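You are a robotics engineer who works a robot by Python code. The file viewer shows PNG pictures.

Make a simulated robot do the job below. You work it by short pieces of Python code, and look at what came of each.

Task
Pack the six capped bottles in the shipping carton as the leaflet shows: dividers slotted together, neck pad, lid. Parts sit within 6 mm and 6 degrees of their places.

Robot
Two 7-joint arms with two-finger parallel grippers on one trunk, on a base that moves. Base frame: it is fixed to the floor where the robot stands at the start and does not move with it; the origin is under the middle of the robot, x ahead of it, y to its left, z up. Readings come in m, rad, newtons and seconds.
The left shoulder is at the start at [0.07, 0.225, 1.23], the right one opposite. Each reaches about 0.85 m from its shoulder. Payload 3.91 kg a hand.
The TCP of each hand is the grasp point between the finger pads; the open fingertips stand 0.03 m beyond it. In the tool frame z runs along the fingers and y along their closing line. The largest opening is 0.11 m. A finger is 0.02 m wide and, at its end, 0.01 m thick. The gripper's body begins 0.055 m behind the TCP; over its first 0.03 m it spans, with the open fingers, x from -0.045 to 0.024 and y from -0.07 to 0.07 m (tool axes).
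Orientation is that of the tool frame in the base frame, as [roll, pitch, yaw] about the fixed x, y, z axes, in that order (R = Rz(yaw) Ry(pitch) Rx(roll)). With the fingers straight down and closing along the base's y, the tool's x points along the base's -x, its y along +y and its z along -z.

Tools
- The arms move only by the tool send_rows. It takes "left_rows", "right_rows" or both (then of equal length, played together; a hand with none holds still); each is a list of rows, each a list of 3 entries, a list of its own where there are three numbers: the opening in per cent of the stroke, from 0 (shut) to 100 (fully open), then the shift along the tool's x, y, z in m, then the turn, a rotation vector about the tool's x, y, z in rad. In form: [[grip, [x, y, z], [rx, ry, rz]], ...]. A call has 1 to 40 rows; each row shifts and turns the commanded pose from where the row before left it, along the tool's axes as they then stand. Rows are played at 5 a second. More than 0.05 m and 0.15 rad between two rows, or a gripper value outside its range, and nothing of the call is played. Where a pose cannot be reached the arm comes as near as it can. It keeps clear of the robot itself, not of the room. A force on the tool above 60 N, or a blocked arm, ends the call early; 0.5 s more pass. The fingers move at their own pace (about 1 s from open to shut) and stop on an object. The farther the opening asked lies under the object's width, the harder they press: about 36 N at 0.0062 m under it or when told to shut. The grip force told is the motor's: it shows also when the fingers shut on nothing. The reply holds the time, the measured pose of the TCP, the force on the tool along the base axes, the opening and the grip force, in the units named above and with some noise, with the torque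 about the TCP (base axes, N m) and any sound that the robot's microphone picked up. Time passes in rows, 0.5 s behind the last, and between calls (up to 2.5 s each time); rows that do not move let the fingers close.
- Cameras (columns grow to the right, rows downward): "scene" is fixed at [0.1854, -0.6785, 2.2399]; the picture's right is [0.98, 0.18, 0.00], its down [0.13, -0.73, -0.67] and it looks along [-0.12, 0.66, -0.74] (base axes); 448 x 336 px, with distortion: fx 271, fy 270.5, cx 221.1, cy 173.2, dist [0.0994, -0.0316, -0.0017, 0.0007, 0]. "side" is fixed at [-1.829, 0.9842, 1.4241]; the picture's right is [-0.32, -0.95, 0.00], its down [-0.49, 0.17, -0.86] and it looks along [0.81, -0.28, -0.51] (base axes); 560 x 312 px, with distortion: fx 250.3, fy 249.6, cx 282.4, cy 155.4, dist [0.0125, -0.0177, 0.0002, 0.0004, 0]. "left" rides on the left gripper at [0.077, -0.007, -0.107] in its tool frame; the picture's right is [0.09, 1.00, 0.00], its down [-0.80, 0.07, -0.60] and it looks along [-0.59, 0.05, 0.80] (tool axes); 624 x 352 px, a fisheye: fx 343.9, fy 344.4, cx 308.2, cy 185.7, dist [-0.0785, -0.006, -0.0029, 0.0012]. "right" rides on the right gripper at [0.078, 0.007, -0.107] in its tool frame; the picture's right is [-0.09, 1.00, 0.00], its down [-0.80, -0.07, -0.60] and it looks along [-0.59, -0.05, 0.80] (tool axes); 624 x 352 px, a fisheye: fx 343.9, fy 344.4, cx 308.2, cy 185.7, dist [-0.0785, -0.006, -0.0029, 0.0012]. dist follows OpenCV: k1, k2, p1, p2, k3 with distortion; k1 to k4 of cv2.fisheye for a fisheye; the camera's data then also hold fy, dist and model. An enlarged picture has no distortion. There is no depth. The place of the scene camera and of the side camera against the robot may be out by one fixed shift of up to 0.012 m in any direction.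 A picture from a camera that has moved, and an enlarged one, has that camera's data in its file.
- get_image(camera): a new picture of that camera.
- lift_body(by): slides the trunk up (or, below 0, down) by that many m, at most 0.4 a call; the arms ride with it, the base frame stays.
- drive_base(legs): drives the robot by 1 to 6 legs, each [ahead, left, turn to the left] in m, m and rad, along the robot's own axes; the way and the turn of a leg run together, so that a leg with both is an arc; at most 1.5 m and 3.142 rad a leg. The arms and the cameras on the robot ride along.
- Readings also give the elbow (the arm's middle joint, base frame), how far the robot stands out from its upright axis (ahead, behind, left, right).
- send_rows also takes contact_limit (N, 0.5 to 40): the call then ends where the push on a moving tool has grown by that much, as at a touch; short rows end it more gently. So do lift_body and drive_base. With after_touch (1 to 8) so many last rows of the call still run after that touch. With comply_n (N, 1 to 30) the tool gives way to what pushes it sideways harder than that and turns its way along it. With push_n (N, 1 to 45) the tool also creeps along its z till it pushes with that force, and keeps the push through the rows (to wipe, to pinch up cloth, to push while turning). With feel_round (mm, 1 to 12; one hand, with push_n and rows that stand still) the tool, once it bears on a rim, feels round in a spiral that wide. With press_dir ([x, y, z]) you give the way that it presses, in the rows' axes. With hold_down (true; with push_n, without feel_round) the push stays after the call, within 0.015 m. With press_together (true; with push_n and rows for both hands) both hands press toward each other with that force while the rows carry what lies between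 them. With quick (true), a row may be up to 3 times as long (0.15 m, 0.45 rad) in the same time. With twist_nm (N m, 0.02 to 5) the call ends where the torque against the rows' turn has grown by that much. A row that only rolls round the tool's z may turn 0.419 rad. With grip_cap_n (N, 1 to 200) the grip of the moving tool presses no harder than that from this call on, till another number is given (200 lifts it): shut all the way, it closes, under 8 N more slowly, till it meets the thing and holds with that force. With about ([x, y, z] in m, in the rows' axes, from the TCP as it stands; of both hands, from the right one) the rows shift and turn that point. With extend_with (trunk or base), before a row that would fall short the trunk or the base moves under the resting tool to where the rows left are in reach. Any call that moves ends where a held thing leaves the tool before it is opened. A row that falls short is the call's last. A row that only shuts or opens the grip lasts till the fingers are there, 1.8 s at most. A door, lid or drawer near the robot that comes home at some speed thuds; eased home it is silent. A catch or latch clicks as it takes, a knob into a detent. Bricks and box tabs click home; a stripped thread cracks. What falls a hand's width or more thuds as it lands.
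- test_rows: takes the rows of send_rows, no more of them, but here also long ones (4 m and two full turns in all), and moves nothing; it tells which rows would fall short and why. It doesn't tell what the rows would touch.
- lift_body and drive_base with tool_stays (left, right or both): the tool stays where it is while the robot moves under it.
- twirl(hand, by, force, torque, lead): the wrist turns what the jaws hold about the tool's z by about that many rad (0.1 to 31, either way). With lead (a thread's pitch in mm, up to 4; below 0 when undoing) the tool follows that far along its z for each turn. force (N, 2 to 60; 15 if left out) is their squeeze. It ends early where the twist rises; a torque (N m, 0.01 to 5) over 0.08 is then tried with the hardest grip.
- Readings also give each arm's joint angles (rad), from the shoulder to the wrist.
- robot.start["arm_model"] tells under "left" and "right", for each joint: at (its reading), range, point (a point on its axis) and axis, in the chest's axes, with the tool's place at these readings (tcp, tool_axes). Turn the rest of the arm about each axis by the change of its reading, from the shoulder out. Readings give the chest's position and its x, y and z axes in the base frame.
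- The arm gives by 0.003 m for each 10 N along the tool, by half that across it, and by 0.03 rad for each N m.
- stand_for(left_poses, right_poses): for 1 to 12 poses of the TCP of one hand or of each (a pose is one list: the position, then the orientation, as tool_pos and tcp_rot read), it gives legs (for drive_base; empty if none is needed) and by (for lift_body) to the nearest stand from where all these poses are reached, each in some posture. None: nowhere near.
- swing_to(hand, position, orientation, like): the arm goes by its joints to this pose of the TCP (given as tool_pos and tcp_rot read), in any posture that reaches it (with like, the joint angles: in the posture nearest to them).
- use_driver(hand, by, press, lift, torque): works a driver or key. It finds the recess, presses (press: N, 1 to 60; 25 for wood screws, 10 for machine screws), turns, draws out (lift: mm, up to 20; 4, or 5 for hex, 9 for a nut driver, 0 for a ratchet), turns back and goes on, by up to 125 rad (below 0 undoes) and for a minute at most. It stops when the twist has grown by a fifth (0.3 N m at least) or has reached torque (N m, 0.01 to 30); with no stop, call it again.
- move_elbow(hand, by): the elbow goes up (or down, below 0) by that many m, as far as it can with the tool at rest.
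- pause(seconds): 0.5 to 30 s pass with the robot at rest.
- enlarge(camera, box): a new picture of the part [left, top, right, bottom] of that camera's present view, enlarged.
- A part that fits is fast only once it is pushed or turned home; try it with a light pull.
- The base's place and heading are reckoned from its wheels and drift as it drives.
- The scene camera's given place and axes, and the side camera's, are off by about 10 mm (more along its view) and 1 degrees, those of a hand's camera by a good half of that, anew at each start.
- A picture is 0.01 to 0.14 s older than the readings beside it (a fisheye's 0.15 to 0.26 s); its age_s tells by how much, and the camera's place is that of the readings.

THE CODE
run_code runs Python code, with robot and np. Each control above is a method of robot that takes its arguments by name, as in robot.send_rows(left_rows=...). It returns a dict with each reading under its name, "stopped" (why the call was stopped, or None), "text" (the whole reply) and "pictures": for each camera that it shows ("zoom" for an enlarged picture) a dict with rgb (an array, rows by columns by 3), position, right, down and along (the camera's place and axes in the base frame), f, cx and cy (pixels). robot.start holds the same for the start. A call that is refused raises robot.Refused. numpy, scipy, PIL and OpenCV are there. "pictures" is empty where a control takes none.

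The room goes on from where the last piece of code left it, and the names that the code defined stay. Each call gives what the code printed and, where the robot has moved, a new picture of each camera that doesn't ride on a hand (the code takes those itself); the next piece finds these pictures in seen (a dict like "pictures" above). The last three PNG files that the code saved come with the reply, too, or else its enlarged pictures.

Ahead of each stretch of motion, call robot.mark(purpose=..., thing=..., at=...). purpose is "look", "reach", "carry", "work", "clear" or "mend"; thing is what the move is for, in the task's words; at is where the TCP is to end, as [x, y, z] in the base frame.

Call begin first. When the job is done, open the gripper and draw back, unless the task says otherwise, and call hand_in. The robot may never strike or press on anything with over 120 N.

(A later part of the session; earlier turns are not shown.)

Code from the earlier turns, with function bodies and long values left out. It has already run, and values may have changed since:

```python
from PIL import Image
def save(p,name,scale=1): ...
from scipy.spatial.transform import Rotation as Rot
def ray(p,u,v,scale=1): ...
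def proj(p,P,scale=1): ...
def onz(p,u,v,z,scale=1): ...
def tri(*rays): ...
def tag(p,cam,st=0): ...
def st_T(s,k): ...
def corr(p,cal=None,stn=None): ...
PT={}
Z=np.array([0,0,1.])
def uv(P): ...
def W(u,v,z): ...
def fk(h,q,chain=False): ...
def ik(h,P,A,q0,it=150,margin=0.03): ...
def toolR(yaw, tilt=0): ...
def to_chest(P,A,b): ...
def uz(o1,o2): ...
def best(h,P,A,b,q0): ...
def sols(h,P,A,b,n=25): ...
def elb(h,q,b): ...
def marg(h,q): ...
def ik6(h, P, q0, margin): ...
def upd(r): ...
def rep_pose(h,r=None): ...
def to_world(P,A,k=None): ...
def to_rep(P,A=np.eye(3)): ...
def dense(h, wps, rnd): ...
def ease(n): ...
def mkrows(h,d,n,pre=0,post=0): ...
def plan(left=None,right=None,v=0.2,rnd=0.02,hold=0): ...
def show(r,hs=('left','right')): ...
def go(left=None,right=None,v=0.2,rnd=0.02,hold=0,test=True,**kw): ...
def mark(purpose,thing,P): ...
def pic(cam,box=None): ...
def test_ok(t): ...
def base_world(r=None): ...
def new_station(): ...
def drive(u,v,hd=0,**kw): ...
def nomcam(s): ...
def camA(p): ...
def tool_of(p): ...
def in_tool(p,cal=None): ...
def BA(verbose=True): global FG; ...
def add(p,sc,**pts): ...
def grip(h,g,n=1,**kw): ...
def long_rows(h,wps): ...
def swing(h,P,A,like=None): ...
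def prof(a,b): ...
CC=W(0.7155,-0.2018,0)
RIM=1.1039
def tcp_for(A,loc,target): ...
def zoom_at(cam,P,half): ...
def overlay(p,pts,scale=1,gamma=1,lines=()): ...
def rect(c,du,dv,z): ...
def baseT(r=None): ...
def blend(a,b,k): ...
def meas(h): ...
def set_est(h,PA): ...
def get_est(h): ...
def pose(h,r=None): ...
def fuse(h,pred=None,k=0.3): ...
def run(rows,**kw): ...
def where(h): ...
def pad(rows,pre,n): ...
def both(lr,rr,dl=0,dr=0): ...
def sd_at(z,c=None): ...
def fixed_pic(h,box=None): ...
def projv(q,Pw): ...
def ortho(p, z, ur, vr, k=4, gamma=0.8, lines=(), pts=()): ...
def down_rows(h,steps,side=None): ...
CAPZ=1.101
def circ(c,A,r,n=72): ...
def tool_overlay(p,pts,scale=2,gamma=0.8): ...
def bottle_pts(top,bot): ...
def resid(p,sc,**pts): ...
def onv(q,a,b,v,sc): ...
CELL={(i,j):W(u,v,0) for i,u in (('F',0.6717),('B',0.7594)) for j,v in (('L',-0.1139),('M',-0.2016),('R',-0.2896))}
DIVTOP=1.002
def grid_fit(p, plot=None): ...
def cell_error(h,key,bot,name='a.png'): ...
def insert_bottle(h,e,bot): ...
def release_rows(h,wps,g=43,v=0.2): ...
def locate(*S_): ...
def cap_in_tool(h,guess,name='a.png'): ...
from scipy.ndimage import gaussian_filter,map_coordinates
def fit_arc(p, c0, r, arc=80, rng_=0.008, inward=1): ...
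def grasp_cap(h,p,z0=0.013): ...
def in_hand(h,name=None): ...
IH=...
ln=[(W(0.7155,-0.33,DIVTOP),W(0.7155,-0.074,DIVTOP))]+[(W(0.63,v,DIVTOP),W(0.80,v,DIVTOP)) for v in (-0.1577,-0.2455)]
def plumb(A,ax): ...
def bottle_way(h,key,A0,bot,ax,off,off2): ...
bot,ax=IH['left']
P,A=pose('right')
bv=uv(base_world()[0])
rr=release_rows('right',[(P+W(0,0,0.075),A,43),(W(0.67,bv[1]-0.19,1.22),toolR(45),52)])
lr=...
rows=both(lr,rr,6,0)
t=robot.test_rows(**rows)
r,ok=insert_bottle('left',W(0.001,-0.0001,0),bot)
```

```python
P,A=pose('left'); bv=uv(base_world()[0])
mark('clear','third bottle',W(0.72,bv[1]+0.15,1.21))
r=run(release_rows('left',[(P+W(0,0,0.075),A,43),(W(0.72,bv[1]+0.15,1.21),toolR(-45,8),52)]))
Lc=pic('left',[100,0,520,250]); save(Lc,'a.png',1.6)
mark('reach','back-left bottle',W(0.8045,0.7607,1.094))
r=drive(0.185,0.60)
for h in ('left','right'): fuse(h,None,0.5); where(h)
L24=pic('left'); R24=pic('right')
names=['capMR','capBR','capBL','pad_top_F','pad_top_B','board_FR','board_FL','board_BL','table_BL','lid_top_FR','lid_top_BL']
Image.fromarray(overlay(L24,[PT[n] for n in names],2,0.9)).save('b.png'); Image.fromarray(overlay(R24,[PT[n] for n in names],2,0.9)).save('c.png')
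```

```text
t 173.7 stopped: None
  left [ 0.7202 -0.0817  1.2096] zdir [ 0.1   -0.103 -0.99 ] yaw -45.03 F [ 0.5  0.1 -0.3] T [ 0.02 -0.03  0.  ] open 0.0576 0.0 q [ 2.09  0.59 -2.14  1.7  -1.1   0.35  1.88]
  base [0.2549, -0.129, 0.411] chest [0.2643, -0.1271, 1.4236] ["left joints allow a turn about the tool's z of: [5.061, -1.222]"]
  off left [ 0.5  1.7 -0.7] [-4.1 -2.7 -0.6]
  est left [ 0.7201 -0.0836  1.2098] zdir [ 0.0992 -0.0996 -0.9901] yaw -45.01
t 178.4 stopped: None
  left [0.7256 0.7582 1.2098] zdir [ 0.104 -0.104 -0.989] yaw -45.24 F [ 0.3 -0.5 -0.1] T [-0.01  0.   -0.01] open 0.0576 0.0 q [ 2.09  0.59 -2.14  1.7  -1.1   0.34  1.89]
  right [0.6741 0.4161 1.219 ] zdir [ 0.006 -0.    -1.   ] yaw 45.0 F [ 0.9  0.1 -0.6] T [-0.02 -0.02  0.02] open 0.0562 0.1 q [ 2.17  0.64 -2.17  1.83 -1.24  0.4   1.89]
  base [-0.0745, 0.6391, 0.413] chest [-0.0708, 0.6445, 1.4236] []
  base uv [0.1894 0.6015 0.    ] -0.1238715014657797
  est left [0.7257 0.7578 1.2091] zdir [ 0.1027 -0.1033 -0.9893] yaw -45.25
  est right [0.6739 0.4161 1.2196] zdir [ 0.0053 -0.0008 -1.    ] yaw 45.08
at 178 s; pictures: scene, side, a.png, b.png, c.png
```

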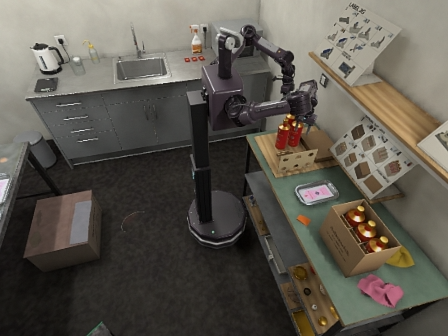

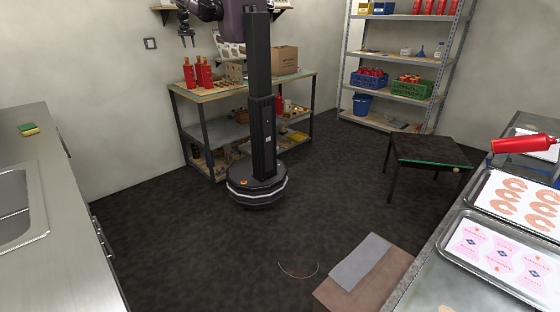

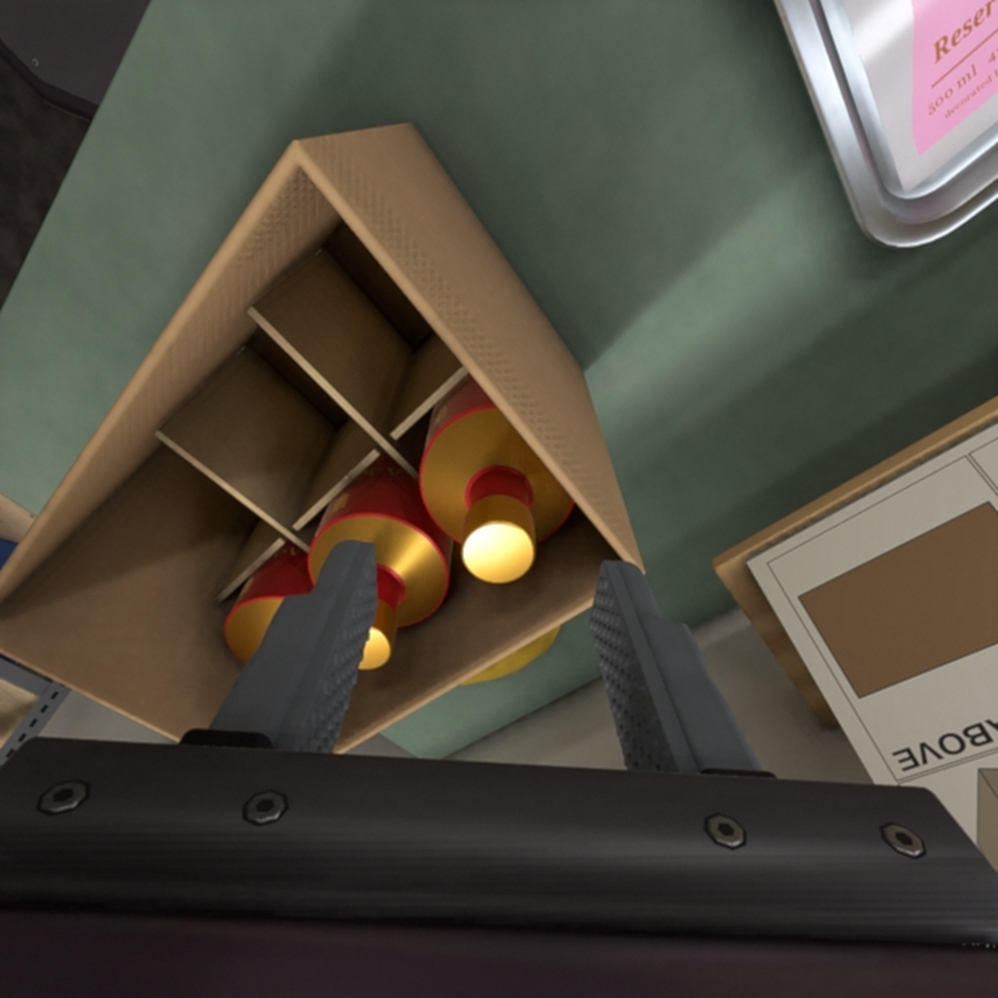

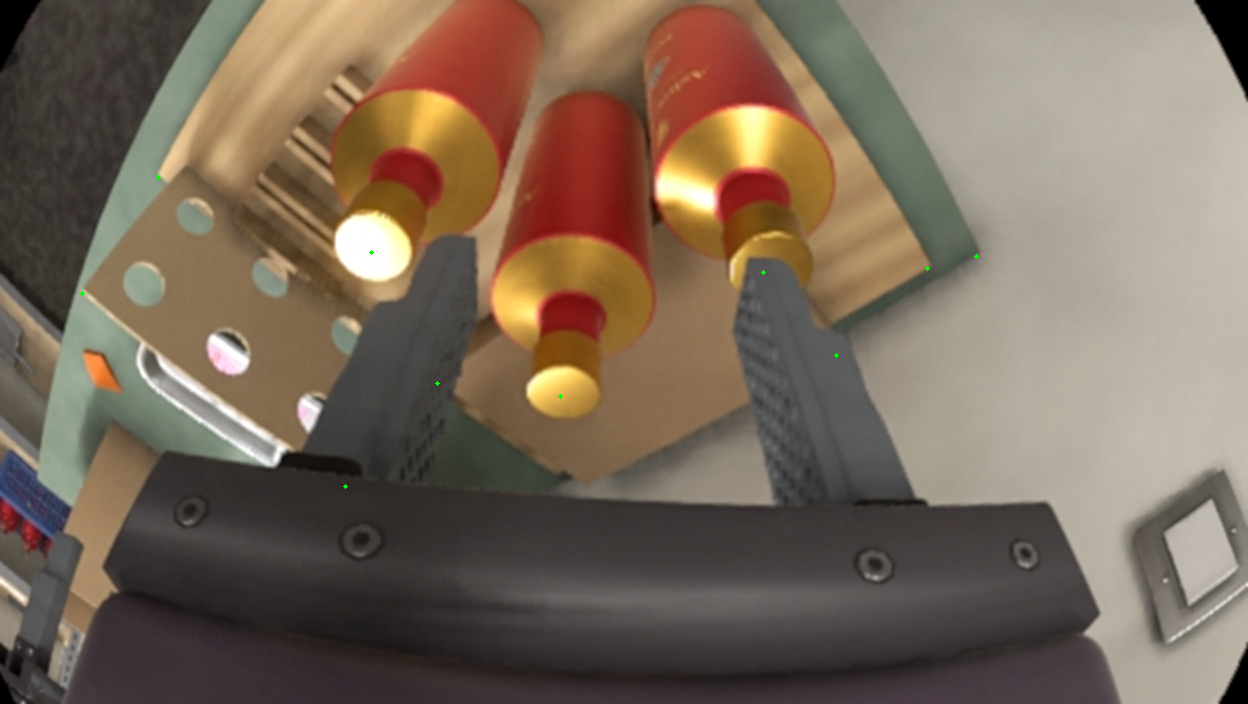

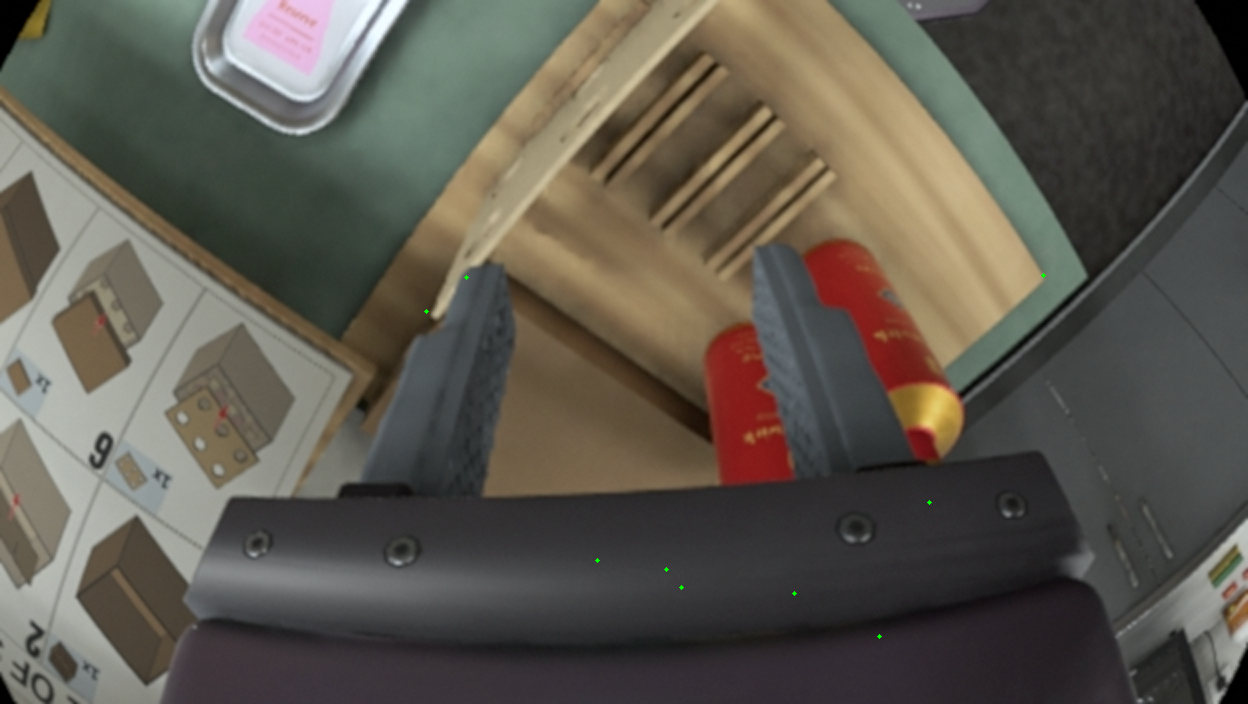

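```python
locate((L24,2,dict(capMR=(373,247),capBR=(564,391),pad_top_F=(84,292),board_FR=(161,178),board_BL=(931,267),table_BL=(980,256))),(R24,2,dict(pad_top_B=(436,319),board_FL=(1044,277))))
def RB(tilt): return Rot.from_rotvec([0,np.radians(tilt),0]).as_matrix()
def fit_arc(p,c0,r,arc=80,rng_=0.008,inward=1,Rb=np.eye(3)):
    q=in_tool(p); im=p['rgb'].astype(float); red=gaussian_filter((im[...,0]-im[...,1])/(im[...,0]+im[...,1]+10),0.7)
    t=np.radians(np.linspace(-arc,arc,60)); D=np.c_[np.cos(t),np.sin(t),0*t]
    def sc(c):
        a=map_coordinates(red,projv(q,(c+D*(r-0.0006))@Rb.T)[::-1],order=1); b=map_coordinates(red,projv(q,(c+D*(r+0.0006))@Rb.T)[::-1],order=1)
        return np.clip(inward*(a-b),-0.05,0.12 if inward>0 else 0.4).mean()
    c=np.array(c0,float)
    for R_,n in ((rng_,33),(0.0008,9)):
        G=[(sc(c+[x,y,0]),x,y) for x in np.linspace(-R_,R_,n) for y in np.linspace(-R_,R_,n)]; s,x,y=max(G); c=c+[x,y,0]
    return c,s
def cap_look(h,tilt,name):
    Rb=RB(tilt); p=pic(h,[170,0,450,220]); c,s=fit_arc(p,[0,0,0.013+0.0597],0.0385,100,inward=-1,Rb=Rb); print('cap off',c,s)
    Image.fromarray(tool_overlay(p,circ(Rb@c,Rb,0.0385)+circ(Rb@(c-[0,0,0.0587]),Rb,0.016,40),1.5)).save(name); return Rb@np.array([c[0],c[1],0.02]),s
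def grasp_cap(h,d):
    P,A=pose(h); rows=plan(**{h:[(P+A@d,A)]},v=0.05); rows[h+'_rows']+=[[0,[0,0,0],[0,0,0]]]; return run(rows)
def in_hand(h,name=None,tilt=0):
    Rb=RB(tilt); p=pic(h,[170,0,450,200]); sh,s1=fit_arc(p,[0,0,0.0527],0.0385,100,inward=-1,Rb=Rb); b,s2=fit_arc(p,[0,0,0.236],0.04,70,Rb=Rb)
    print(h,'shoulder',sh,'bottom',b,round(s1,2),round(s2,2)); sh=Rb@sh; b=Rb@b
    ax=(b-sh)/np.linalg.norm(b-sh); bot=b+ax*0.002
    if name: Image.fromarray(tool_overlay(p,circ(sh,Rb,0.0385)+circ(b,Rb,0.04),1.5)).save(name)
    return bot,ax
print(toolR(-45,8).T@-Z,RB(8)@Z)
gL=PT['capBL']*[1,1,0]+W(0,0,CAPZ-0.007)
r=go(left=[(gL+W(-0.012,0.006,0.06),toolR(-45,8),52),(gL+W(0,0,0.02),toolR(-45,8),52)],v=0.16,rnd=0.012,hold=1)
d,s=cap_look('left',8,'a.png')
```

```text
left capMR [ 1.4  0.4 -0. ]
   left capBR [1.4 0.3 0.7]
   left pad_top_F [ 0.1  0.1 -0.2]
   left board_FR [-2.3  0.6 -0. ]
   left board_BL [-0.5  0.1 -0.4]
   left table_BL [-1.6  0.5 -1.5]
   right pad_top_B [ 0.6 -3.9 -0.2]
   right board_FL [-0.1  0.2  0.2]
station 7 [-0.0052 -0.0153  0.0136] was [-0.005  -0.0135  0.0163]
  est left [0.7253 0.7548 1.2091] zdir [ 0.1024 -0.1036 -0.9893] yaw -45.4
  est right [0.6726 0.4133 1.2196] zdir [ 0.0053 -0.0008 -1.    ] yaw 44.92
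[0.1392 0.     0.9903] [0.1392 0.     0.9903]
t 180.9 stopped: None
  left [0.8048 0.7578 1.1151] zdir [ 0.097 -0.1   -0.99 ] yaw -44.97 F [ 0.5 -0.2  0.2] T [-0.   -0.01  0.  ] open 0.0576 0.0 q [ 1.79  0.4  -2.18  1.24 -0.98  0.34  1.7 ]
  base [-0.0743, 0.6387, 0.413] chest [-0.0687, 0.6429, 1.4291] ["left joints allow a turn about the tool's z of: [4.887, -1.571]"]
  off left [ 0.8 -3.5  0.4] [-2.4  1.3  0.6]
  est left [0.8048 0.7597 1.1141] zdir [ 0.098  -0.0991 -0.9902] yaw -44.99
cap off [0.001  0.0012 0.0727] 0.2862359516441516
at 181 s; pictures: scene, side, a.png
```

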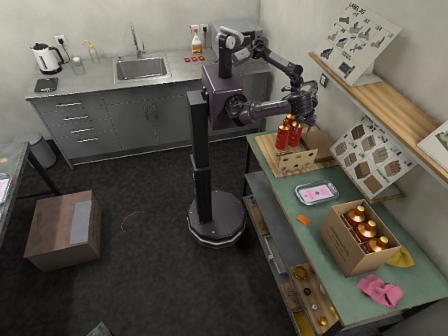

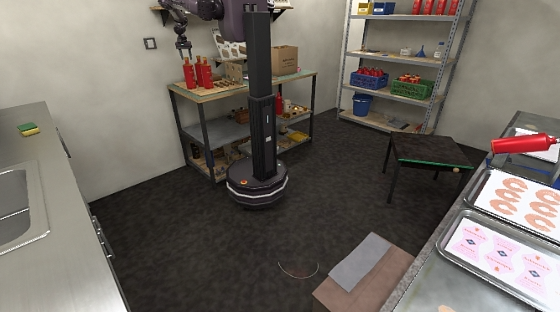

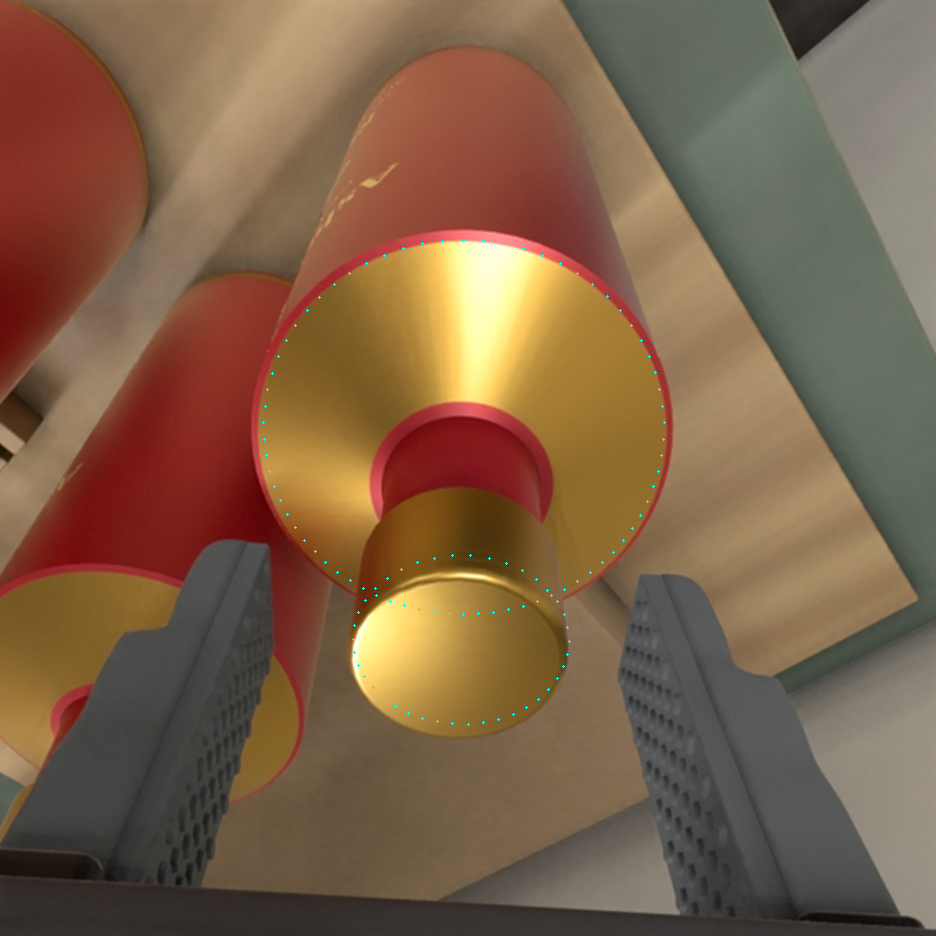

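```python
r=grasp_cap('left',d+RB(8)@np.array([-0.001,0,0]))
assert abs(r['left_opening']-0.0315)<0.002
P,A=pose('left'); gR=PT['capMR']*[1,1,0]+W(0,0,CAPZ-0.007)
lr=plan(left=[(P+W(0,0,0.03),A),(P+W(-0.07,0.04,0.13),A),(W(0.68,0.86,1.365),A)],v=0.2,rnd=0.012)
rr=plan(right=[(gR+W(-0.01,-0.06,0.09),toolR(45),52),(gR+W(0,0,0.06),toolR(45),52),(gR+W(0,0,0.02),toolR(45),52)],v=0.2,rnd=0.012,hold=1)
rows=both(lr,rr,0,7); t=robot.test_rows(**rows); print(t['text'])
if test_ok(t):
    mark('reach','middle bottle',gR)
    r=run(rows); d,s=cap_look('right',0,'a.png'); IH['left']=in_hand('left','b.png',8)
```

```text
t 182.9 stopped: None
  left [0.8052 0.7583 1.0949] zdir [ 0.1   -0.096 -0.99 ] yaw -44.92 F [-0.3  0.6  0.3] T [ 0.04 -0.05  0.03] open 0.0314 35.9 q [ 1.75  0.38 -2.18  1.21 -0.96  0.32  1.69]
  base [-0.0743, 0.6387, 0.413] chest [-0.0685, 0.6433, 1.4291] ["left joints allow a turn about the tool's z of: [4.887, -1.571]"]
  off left [ 0.5 -3.3 -0.1] [ 4.5 -1.2  1.1]
  est left [0.8057 0.7596 1.0941] zdir [ 0.0984 -0.0977 -0.9903] yaw -44.97
every row is in reach
t 187.7 stopped: None
  left [0.679  0.8585 1.3652] zdir [ 0.098 -0.097 -0.99 ] yaw -44.94 F [ 0.4 -0.5 -5. ] T [-0.   -0.03 -0.02] open 0.0314 35.9 q [ 2.55  0.8  -2.26  1.77 -1.39  0.62  1.63]
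  right [0.7031 0.657  1.1142] zdir [ 0.001 -0.003 -1.   ] yaw 45.13 F [-0.7  0.6 -0.8] T [ 0.01 -0.    0.  ] open 0.0562 0.0 q [ 1.79 -0.11 -2.1   1.22 -1.11  0.39  2.14]
  base [-0.0743, 0.6387, 0.413] chest [-0.0705, 0.6447, 1.4305] ["left joints allow a turn about the tool's z of: [4.712, -1.396]", "right joints allow a turn about the tool's z of: [1.047, -5.585]"]
  off left [ 0.2 -1.5 -0.2] [2.  0.4 0.7]
  est left [0.6801 0.8595 1.3649] zdir [ 0.0983 -0.0971 -0.9904] yaw -44.96
  off right [-0.4 -1.4 -0.3] [-1.8 -1.1  1.1]
  est right [0.7032 0.6573 1.1139] zdir [ 0.0003 -0.0005 -1.    ] yaw 45.02
cap off [-0.0003  0.003   0.0727] 0.3024386434494912
left shoulder [0.0022 0.0002 0.0527] bottom [ 0.0013 -0.0005  0.236 ] 0.3 0.11
at 188 s; pictures: scene, side, a.png, b.png
```

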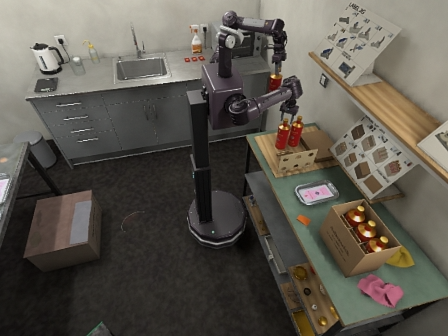

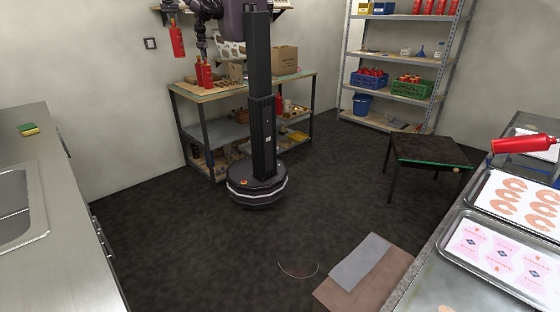

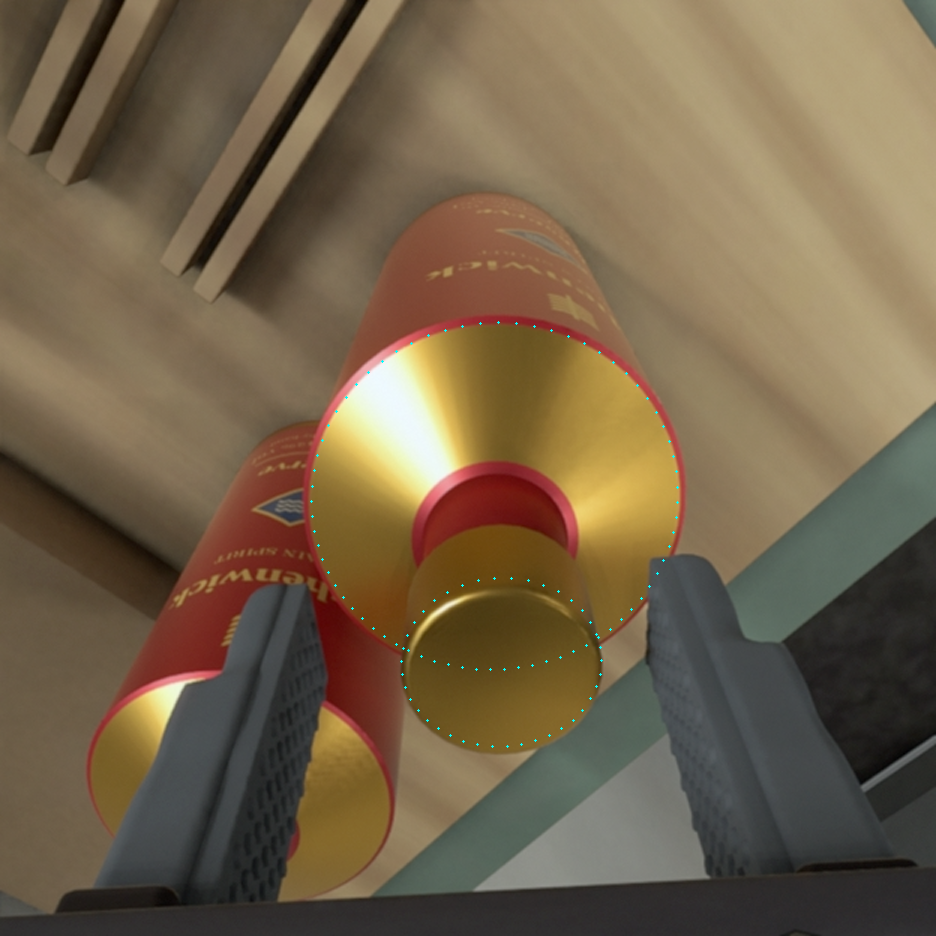

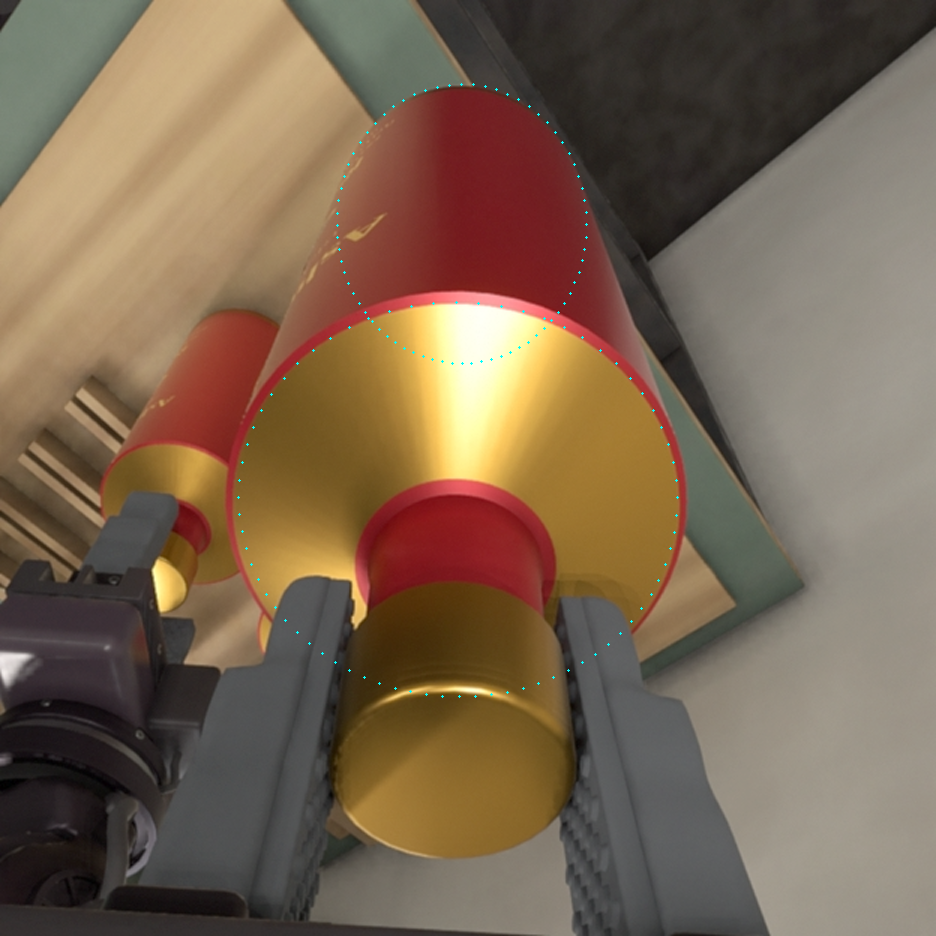

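```python
r=grasp_cap('right',d+np.array([-0.0005,0,0]))
assert abs(r['right_opening']-0.0315)<0.002
P,A=pose('right'); bv=uv(base_world()[0])
mark('carry','two bottles',W(0.678,-0.283,1.35))
r=go(right=[(P+W(0,0,0.04),A),(P+W(-0.01,-0.03,0.17),A),(W(0.678,bv[1]-0.05,1.365),A)],v=0.2)
IH['right']=in_hand('right')
if r and not r['stopped']:
    r=drive(0.185,-0.235)
    for h in ('left','right'): fuse(h,None,0.5); where(h)
    R25=pic('right',[150,0,470,200]); L25=pic('left')
    print(grid_fit(R25))
    Image.fromarray(overlay(R25,[],2,0.8,ln+rect(CC,0.089,0.133,RIM))).save('a.png'); Image.fromarray(overlay(L25,[PT['table_FR']],2,0.8,ln+rect(CC,0.089,0.133,RIM))).save('b.png')
```

```text
t 189.8 stopped: None
  right [0.7015 0.6589 1.0945] zdir [-0.    -0.001 -1.   ] yaw 45.13 F [-0.5 -0.1  0.5] T [-0.13 -0.03  0.01] open 0.0313 35.8 q [ 1.75 -0.13 -2.12  1.18 -1.09  0.37  2.13]
  base [-0.0743, 0.6387, 0.413] chest [-0.0706, 0.6449, 1.4305] ["right joints allow a turn about the tool's z of: [1.047, -5.411]"]
  off right [-0.1 -1.4  1. ] [-0.7  1.1  1.9]
  est right [0.7016 0.6595 1.0942] zdir [ 0.     -0.0007 -1.    ] yaw 45.05
t 192.8 stopped: None
  right [0.6777 0.5488 1.3672] zdir [-0.002  0.005 -1.   ] yaw 45.02 F [-0.5 -1.  -5.9] T [ 0.01 -0.04 -0.02] open 0.0313 36.3 q [ 2.44  0.21 -2.12  1.57 -1.26  0.84  2.04]
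  base [-0.0743, 0.6387, 0.413] chest [-0.0684, 0.644, 1.4294] ["right joints allow a turn about the tool's z of: [1.047, -5.411]"]
  off right [-0.6 -0.6  2. ] [ 4.2  1.5 -0.2]
  est right [0.6778 0.5493 1.3656] zdir [-0.0005  0.0005 -1.    ] yaw 45.05
right shoulder [ 0.0005 -0.0002  0.0527] bottom [-0.0005 -0.0008  0.236 ] 0.29 0.07
t 197.8 stopped: None
  left [0.6711 0.0051 1.3648] zdir [ 0.095 -0.095 -0.991] yaw -45.85 F [ 0.2  0.9 -5.5] T [-0.01 -0.03 -0.04] open 0.0314 35.9 q [ 2.56  0.8  -2.26  1.77 -1.39  0.62  1.63]
  right [ 0.6628 -0.3038  1.3656] zdir [ 0.     0.001 -1.   ] yaw 44.1 F [ 0.6 -0.7 -6.3] T [-0.01 -0.    0.02] open 0.0313 35.6 q [ 2.44  0.21 -2.12  1.57 -1.26  0.84  2.04]
  base [0.2552, -0.1409, 0.393] chest [0.2612, -0.1326, 1.43] []
  base uv [ 0.1733 -0.2467  0.    ] -1.4238980703735735
  est left [0.6708 0.0039 1.3644] zdir [ 0.0956 -0.0969 -0.9907] yaw -45.97
  est right [ 0.6622 -0.3053  1.3657] zdir [-0.0004  0.0011 -1.    ] yaw 43.99
{'long': (np.float64(0.7149), np.float64(43.880037061321204)), 'L': (np.float64(-0.1615), np.float64(29.851294847969243)), 'R': (np.float64(-0.24989999999999998), np.float64(2.532081275850519))}
at 198 s; pictures: scene, side, a.png, b.png
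```

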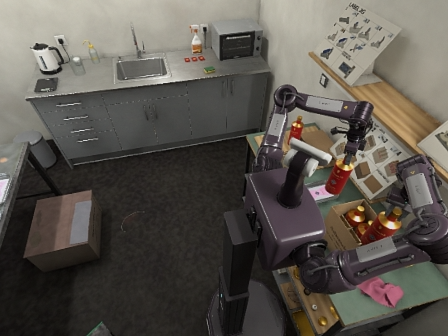

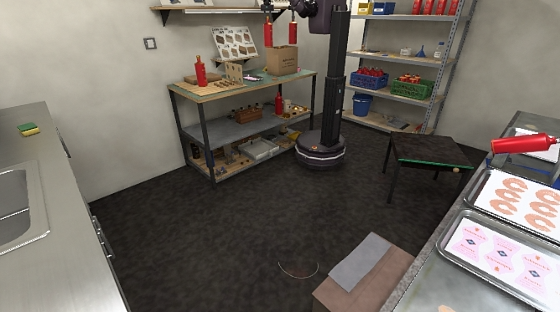

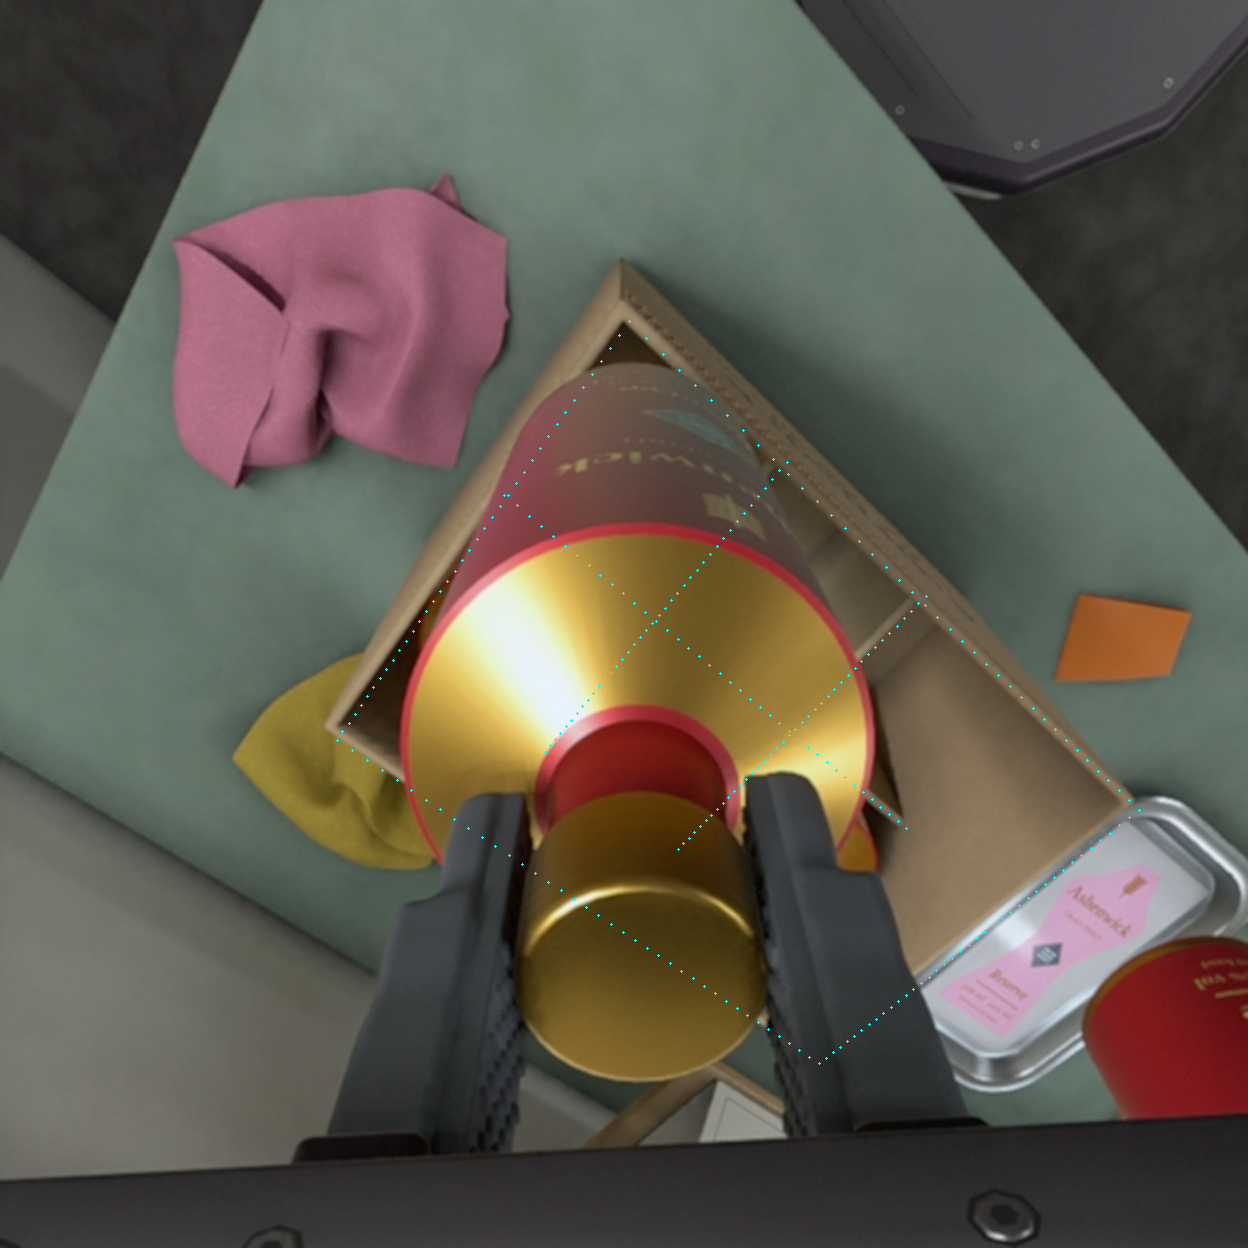

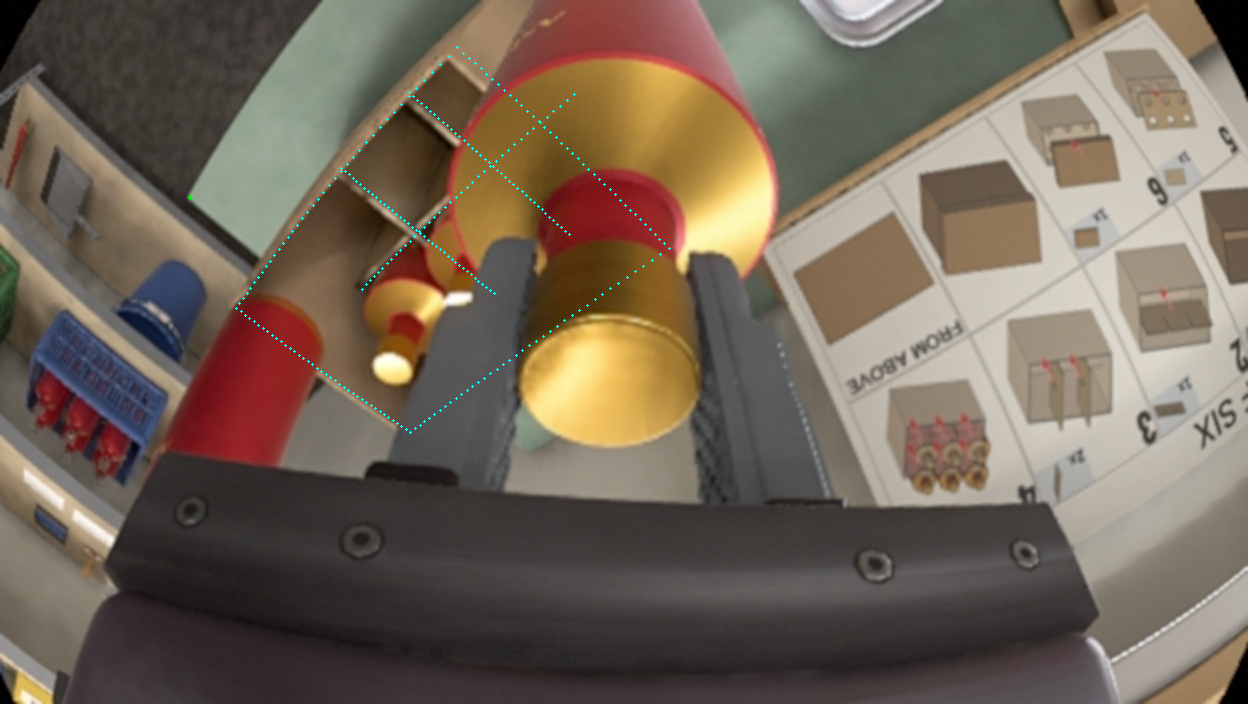

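```python
locate((R25,2,dict(c_top_FL=(1132,803),c_top_BR=(325,728),c_bot_FR=(621,259))),(L25,2,dict(table_FR=(187,198))))
bot,ax=IH['right']
mark('carry','fourth bottle',CELL['F','R']+W(0,0,1.09))
r=go(right=bottle_way('right',('F','R'),toolR(45),bot,ax,W(0.007,0.007,0),W(0.001,0.001,0)),v=0.12,rnd=0.006,hold=1)
e=cell_error('right',('F','R'),bot)
Lx=zoom_at('left',CELL['F','R']+W(0,0.02,1.0),45); P,A=pose('right')
Image.fromarray(ortho(Lx,DIVTOP,(0.615,0.76),(-0.345,-0.2),6,0.7,ln,circ(P+A@bot,np.eye(3),0.04))).save('b.png')
```

```text
right c_top_FL [-0.2 -0.6 -0.4]
   right c_top_BR [-0.1 -0.3 -0. ]
   right c_bot_FR [-0.3  0.2 -0. ]
   left table_FR [ 0.6  0.8 -0.9]
station 8 [ 0.0054 -0.0087  0.0198] was [ 0.0054 -0.0107  0.0136]
  est left [0.6701 0.0088 1.3644] zdir [ 0.0962 -0.0963 -0.9907] yaw -45.62
  est right [ 0.6634 -0.3004  1.3657] zdir [-0.0004  0.0011 -1.    ] yaw 44.34
t 200.3 stopped: None
  right [ 0.674  -0.2865  1.2494] zdir [-0.002  0.003 -1.   ] yaw 44.86 F [-0.2 -0.  -5.7] T [0.   0.   0.02] open 0.0313 36.1 q [ 2.2   0.2  -2.13  1.62 -1.12  0.59  2.15]
  base [0.2552, -0.141, 0.393] chest [0.2626, -0.1339, 1.4299] ["right joints allow a turn about the tool's z of: [0.873, -5.411]"]
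  off right [0.2 1.1 1.1] [ 4.5 -4.1 -1.4]
  est right [ 0.6733 -0.2877  1.2483] zdir [-0.005  -0.0002 -1.    ] yaw 44.98
{'long': [0.7143, 124.8816], 'L': [-0.1569, 42.7192], 'R': [-0.2457, 1.2613]} bottom [ 0.6732 -0.2868  1.0108] move [-0.0028 -0.0028  0.    ]
at 200 s; pictures: scene, side, a.png, b.png
```

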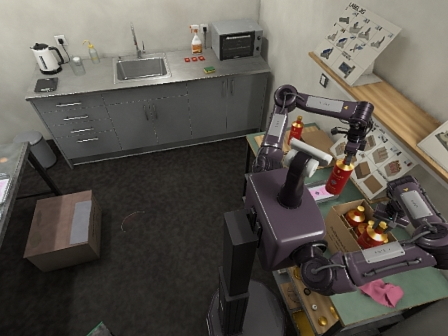

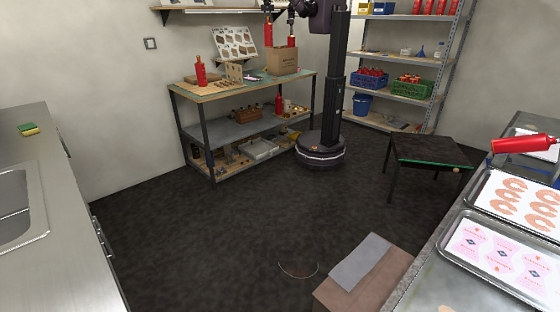

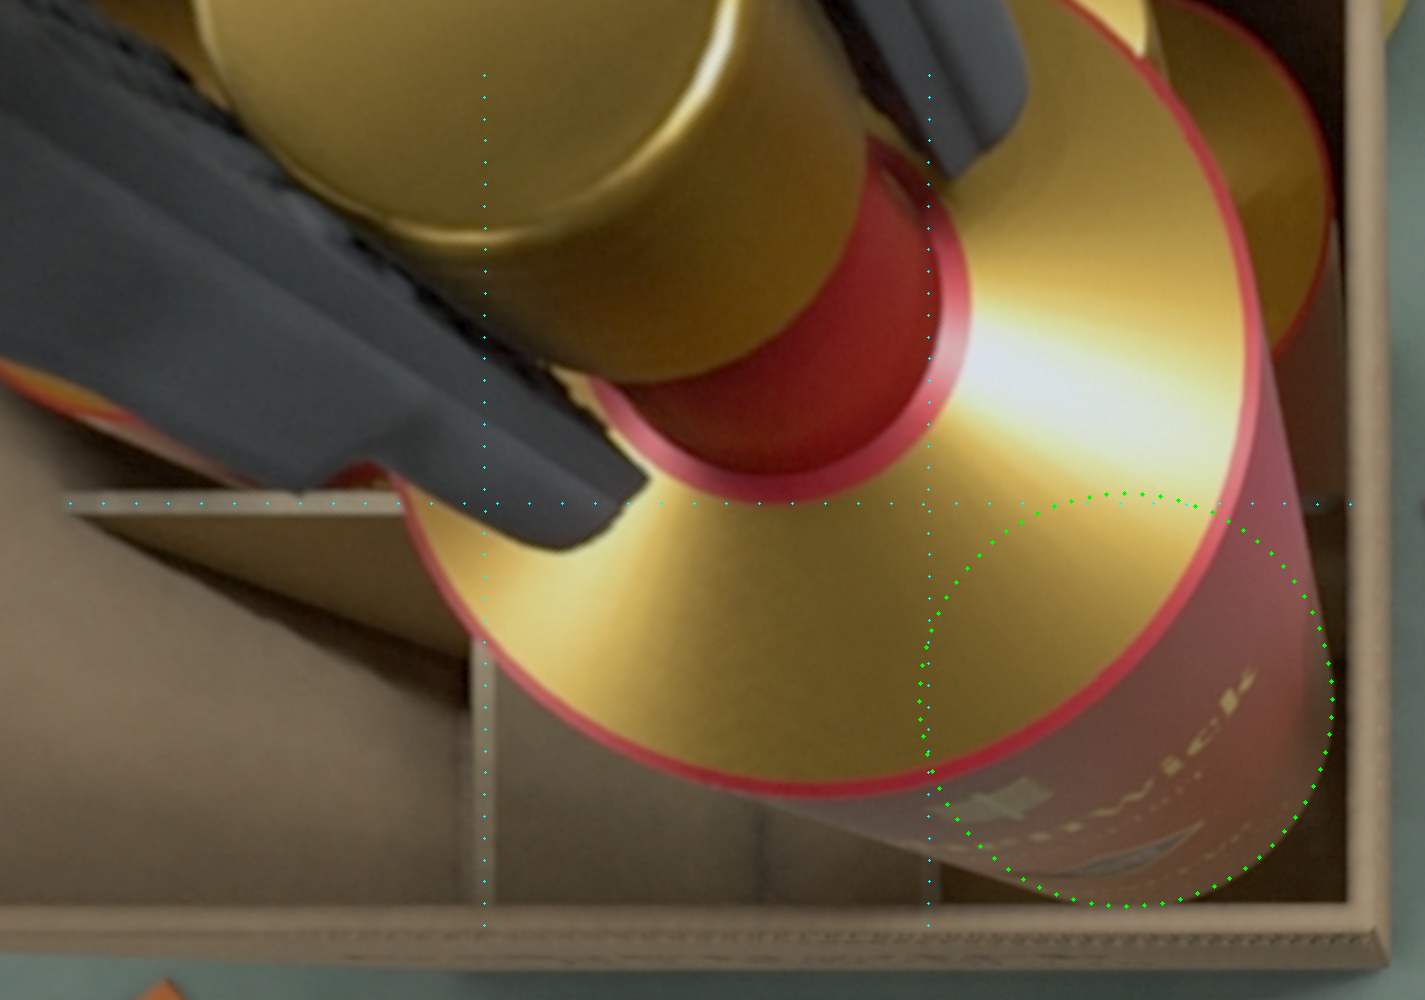

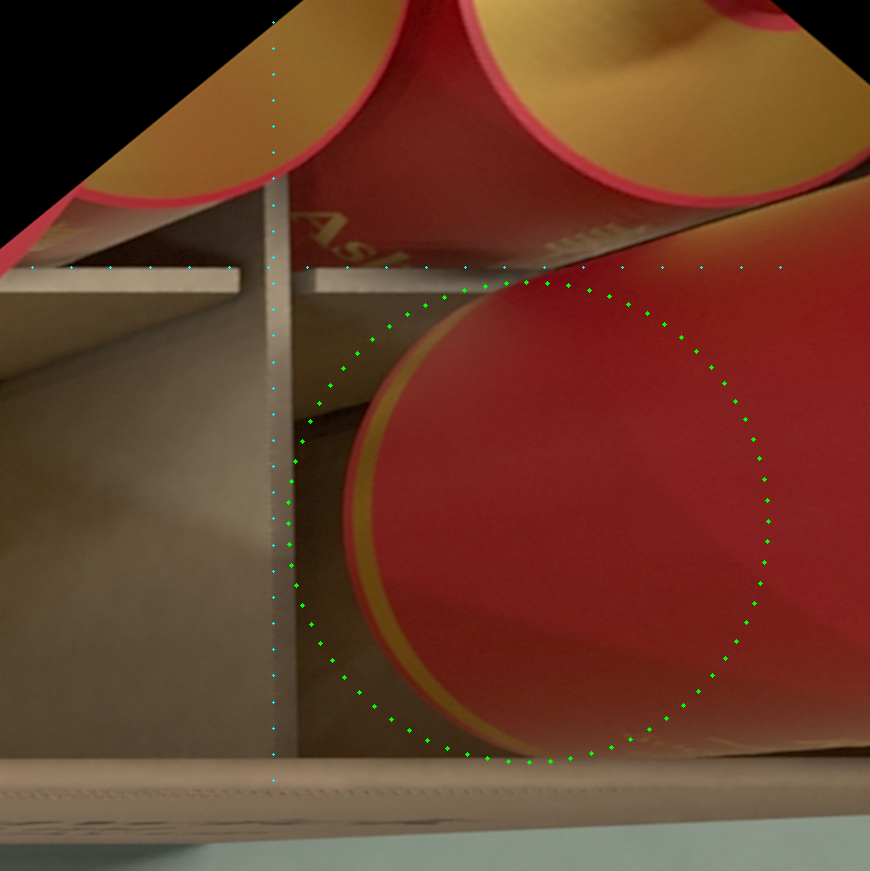

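```python
r,ok=insert_bottle('right',W(-0.0027,-0.0027,0),bot); print(ok)
```

```text
t 202.7 stopped: None
  right [ 0.6714 -0.2905  1.2288] zdir [-0.002  0.003 -1.   ] yaw 44.86 F [ 0.8 -0.4 -6.4] T [ 0.01 -0.04  0.01] open 0.0313 35.9 q [ 2.17  0.21 -2.15  1.64 -1.08  0.55  2.17]
  base [0.2552, -0.141, 0.393] chest [0.2628, -0.1337, 1.4301] ["right joints allow a turn about the tool's z of: [0.873, -5.411]"]
  off right [ 1.4 -0.7 -0.1] [ 3.5 -3.  -1.2]
  est right [ 0.671  -0.2906  1.2283] zdir [-0.0041  0.0009 -1.    ] yaw 44.96
t 204.8 stopped: None
  right [ 0.6698 -0.292   1.0975] zdir [-0.002  0.003 -1.   ] yaw 44.86 F [ 0.4  0.2 -5.8] T [-0.04  0.03 -0.02] open 0.0313 36.0 q [ 1.88  0.17 -2.22  1.57 -0.97  0.3   2.17]
  base [0.2552, -0.141, 0.393] chest [0.2628, -0.1328, 1.4296] ["right joints allow a turn about the tool's z of: [1.047, -5.411]"]
  off right [-1.2 -1.5  0.8] [ 2.  -2.8 -1.3]
  est right [ 0.6707 -0.291   1.0972] zdir [-0.0033  0.0015 -1.    ] yaw 44.93
t 206.5 stopped: stopped in row 6 (right hand): the force on the tool changed by as much as was asked; the commanded pose now lies on the row's line, as far along as the tool got
  right [ 0.6702 -0.2909  1.09  ] zdir [-0.002  0.003 -1.   ] yaw 44.86 F [-0.1 -0.6 -5.3] T [ 0.   -0.04 -0.04] open 0.0313 35.8 q [ 1.86  0.16 -2.23  1.56 -0.96  0.3   2.16]
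  base [0.2552, -0.141, 0.393] chest [0.2632, -0.1328, 1.4295] ["right joints allow a turn about the tool's z of: [1.047, -5.411]", "stopped in row 6 (right hand): the force on the tool changed by as much as was asked; the commanded pose now lies on the row's line, as far along as the tool got"]
  off right [-0.7  0.3  8.2] [ 1.6 -0.2 -0.9]
  est right [ 0.67   -0.2908  1.0894] zdir [-0.0031  0.0031 -1.    ] yaw 44.88
bottom [ 0.6702 -0.2902  0.8514]
True
at 206 s; pictures: scene, side
```

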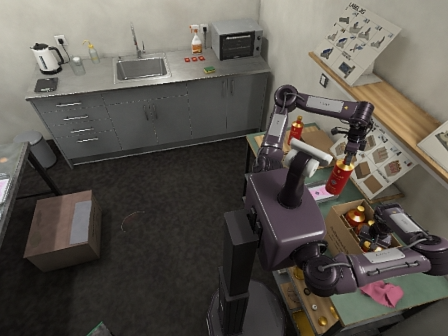

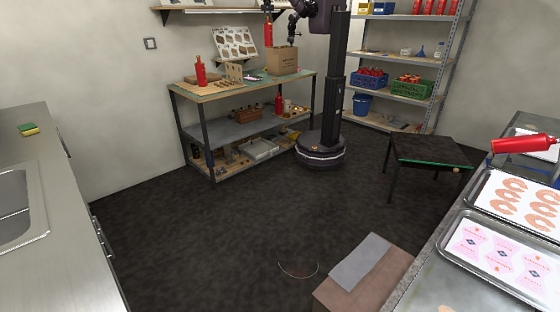

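```python
IH['left']=in_hand('left',None,8); bot,ax=IH['left']
P,A=pose('right'); bv=uv(base_world()[0])
rr=release_rows('right',[(P+W(0,0,0.075),A,43),(W(0.67,bv[1]-0.19,1.21),toolR(45),55)])
lr=plan(left=bottle_way('left',('F','M'),toolR(-45,8),bot,ax,W(0.007,0.002,0),W(0.0005,0.0,0)),v=0.15,rnd=0.006,hold=1)
rows=both(lr,rr,6,0); t=robot.test_rows(**rows); print(t['text'],len(rows['left_rows']))
if test_ok(t):
    mark('carry','fifth bottle',CELL['F','M']+W(0,0,1.09))
    r=run(rows); e=cell_error('left',('F','M'),bot)
```

```text
left shoulder [0.0022 0.     0.0527] bottom [ 0.0012 -0.0005  0.236 ] 0.29 0.12
every row is in reach 21
t 212.2 stopped: None
  left [ 0.6741 -0.2005  1.2478] zdir [ 0.096 -0.093 -0.991] yaw -44.97 F [ 0.   0.1 -6.4] T [-0.05 -0.01  0.  ] open 0.0314 36.3 q [ 2.19  0.35 -2.09  1.76 -1.06  0.43  2.22]
  right [ 0.6716 -0.4348  1.2122] zdir [-0.    -0.003 -1.   ] yaw 45.55 F [0.1 0.5 0.1] T [-0.01 -0.02 -0.01] open 0.0606 0.1 q [ 2.18  0.57 -2.24  1.77 -1.17  0.43  1.87]
  base [0.2552, -0.141, 0.393] chest [0.2625, -0.1371, 1.4293] ["left joints allow a turn about the tool's z of: [5.411, -0.873]", "right joints allow a turn about the tool's z of: [1.222, -4.887]"]
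  off left [ 0.8  2.1 -0.7] [-0.3  1.  -0.2]
  est left [ 0.6741 -0.2028  1.2478] zdir [ 0.0962 -0.0928 -0.991 ] yaw -45.0
  off right [ 2.1 -0.2  1.9] [-3.3  2.3  8.9]
  est right [ 0.6706 -0.435   1.2106] zdir [-0.0007 -0.001  -1.    ] yaw 45.15
{'long': [0.7143, 156.3599], 'L': [-0.1583, 112.2469], 'R': [-0.2473, 16.6454]} bottom [ 0.6732 -0.2005  1.0089] move [-0.0028 -0.0019  0.    ]
at 212 s; pictures: scene, side, a.png
```

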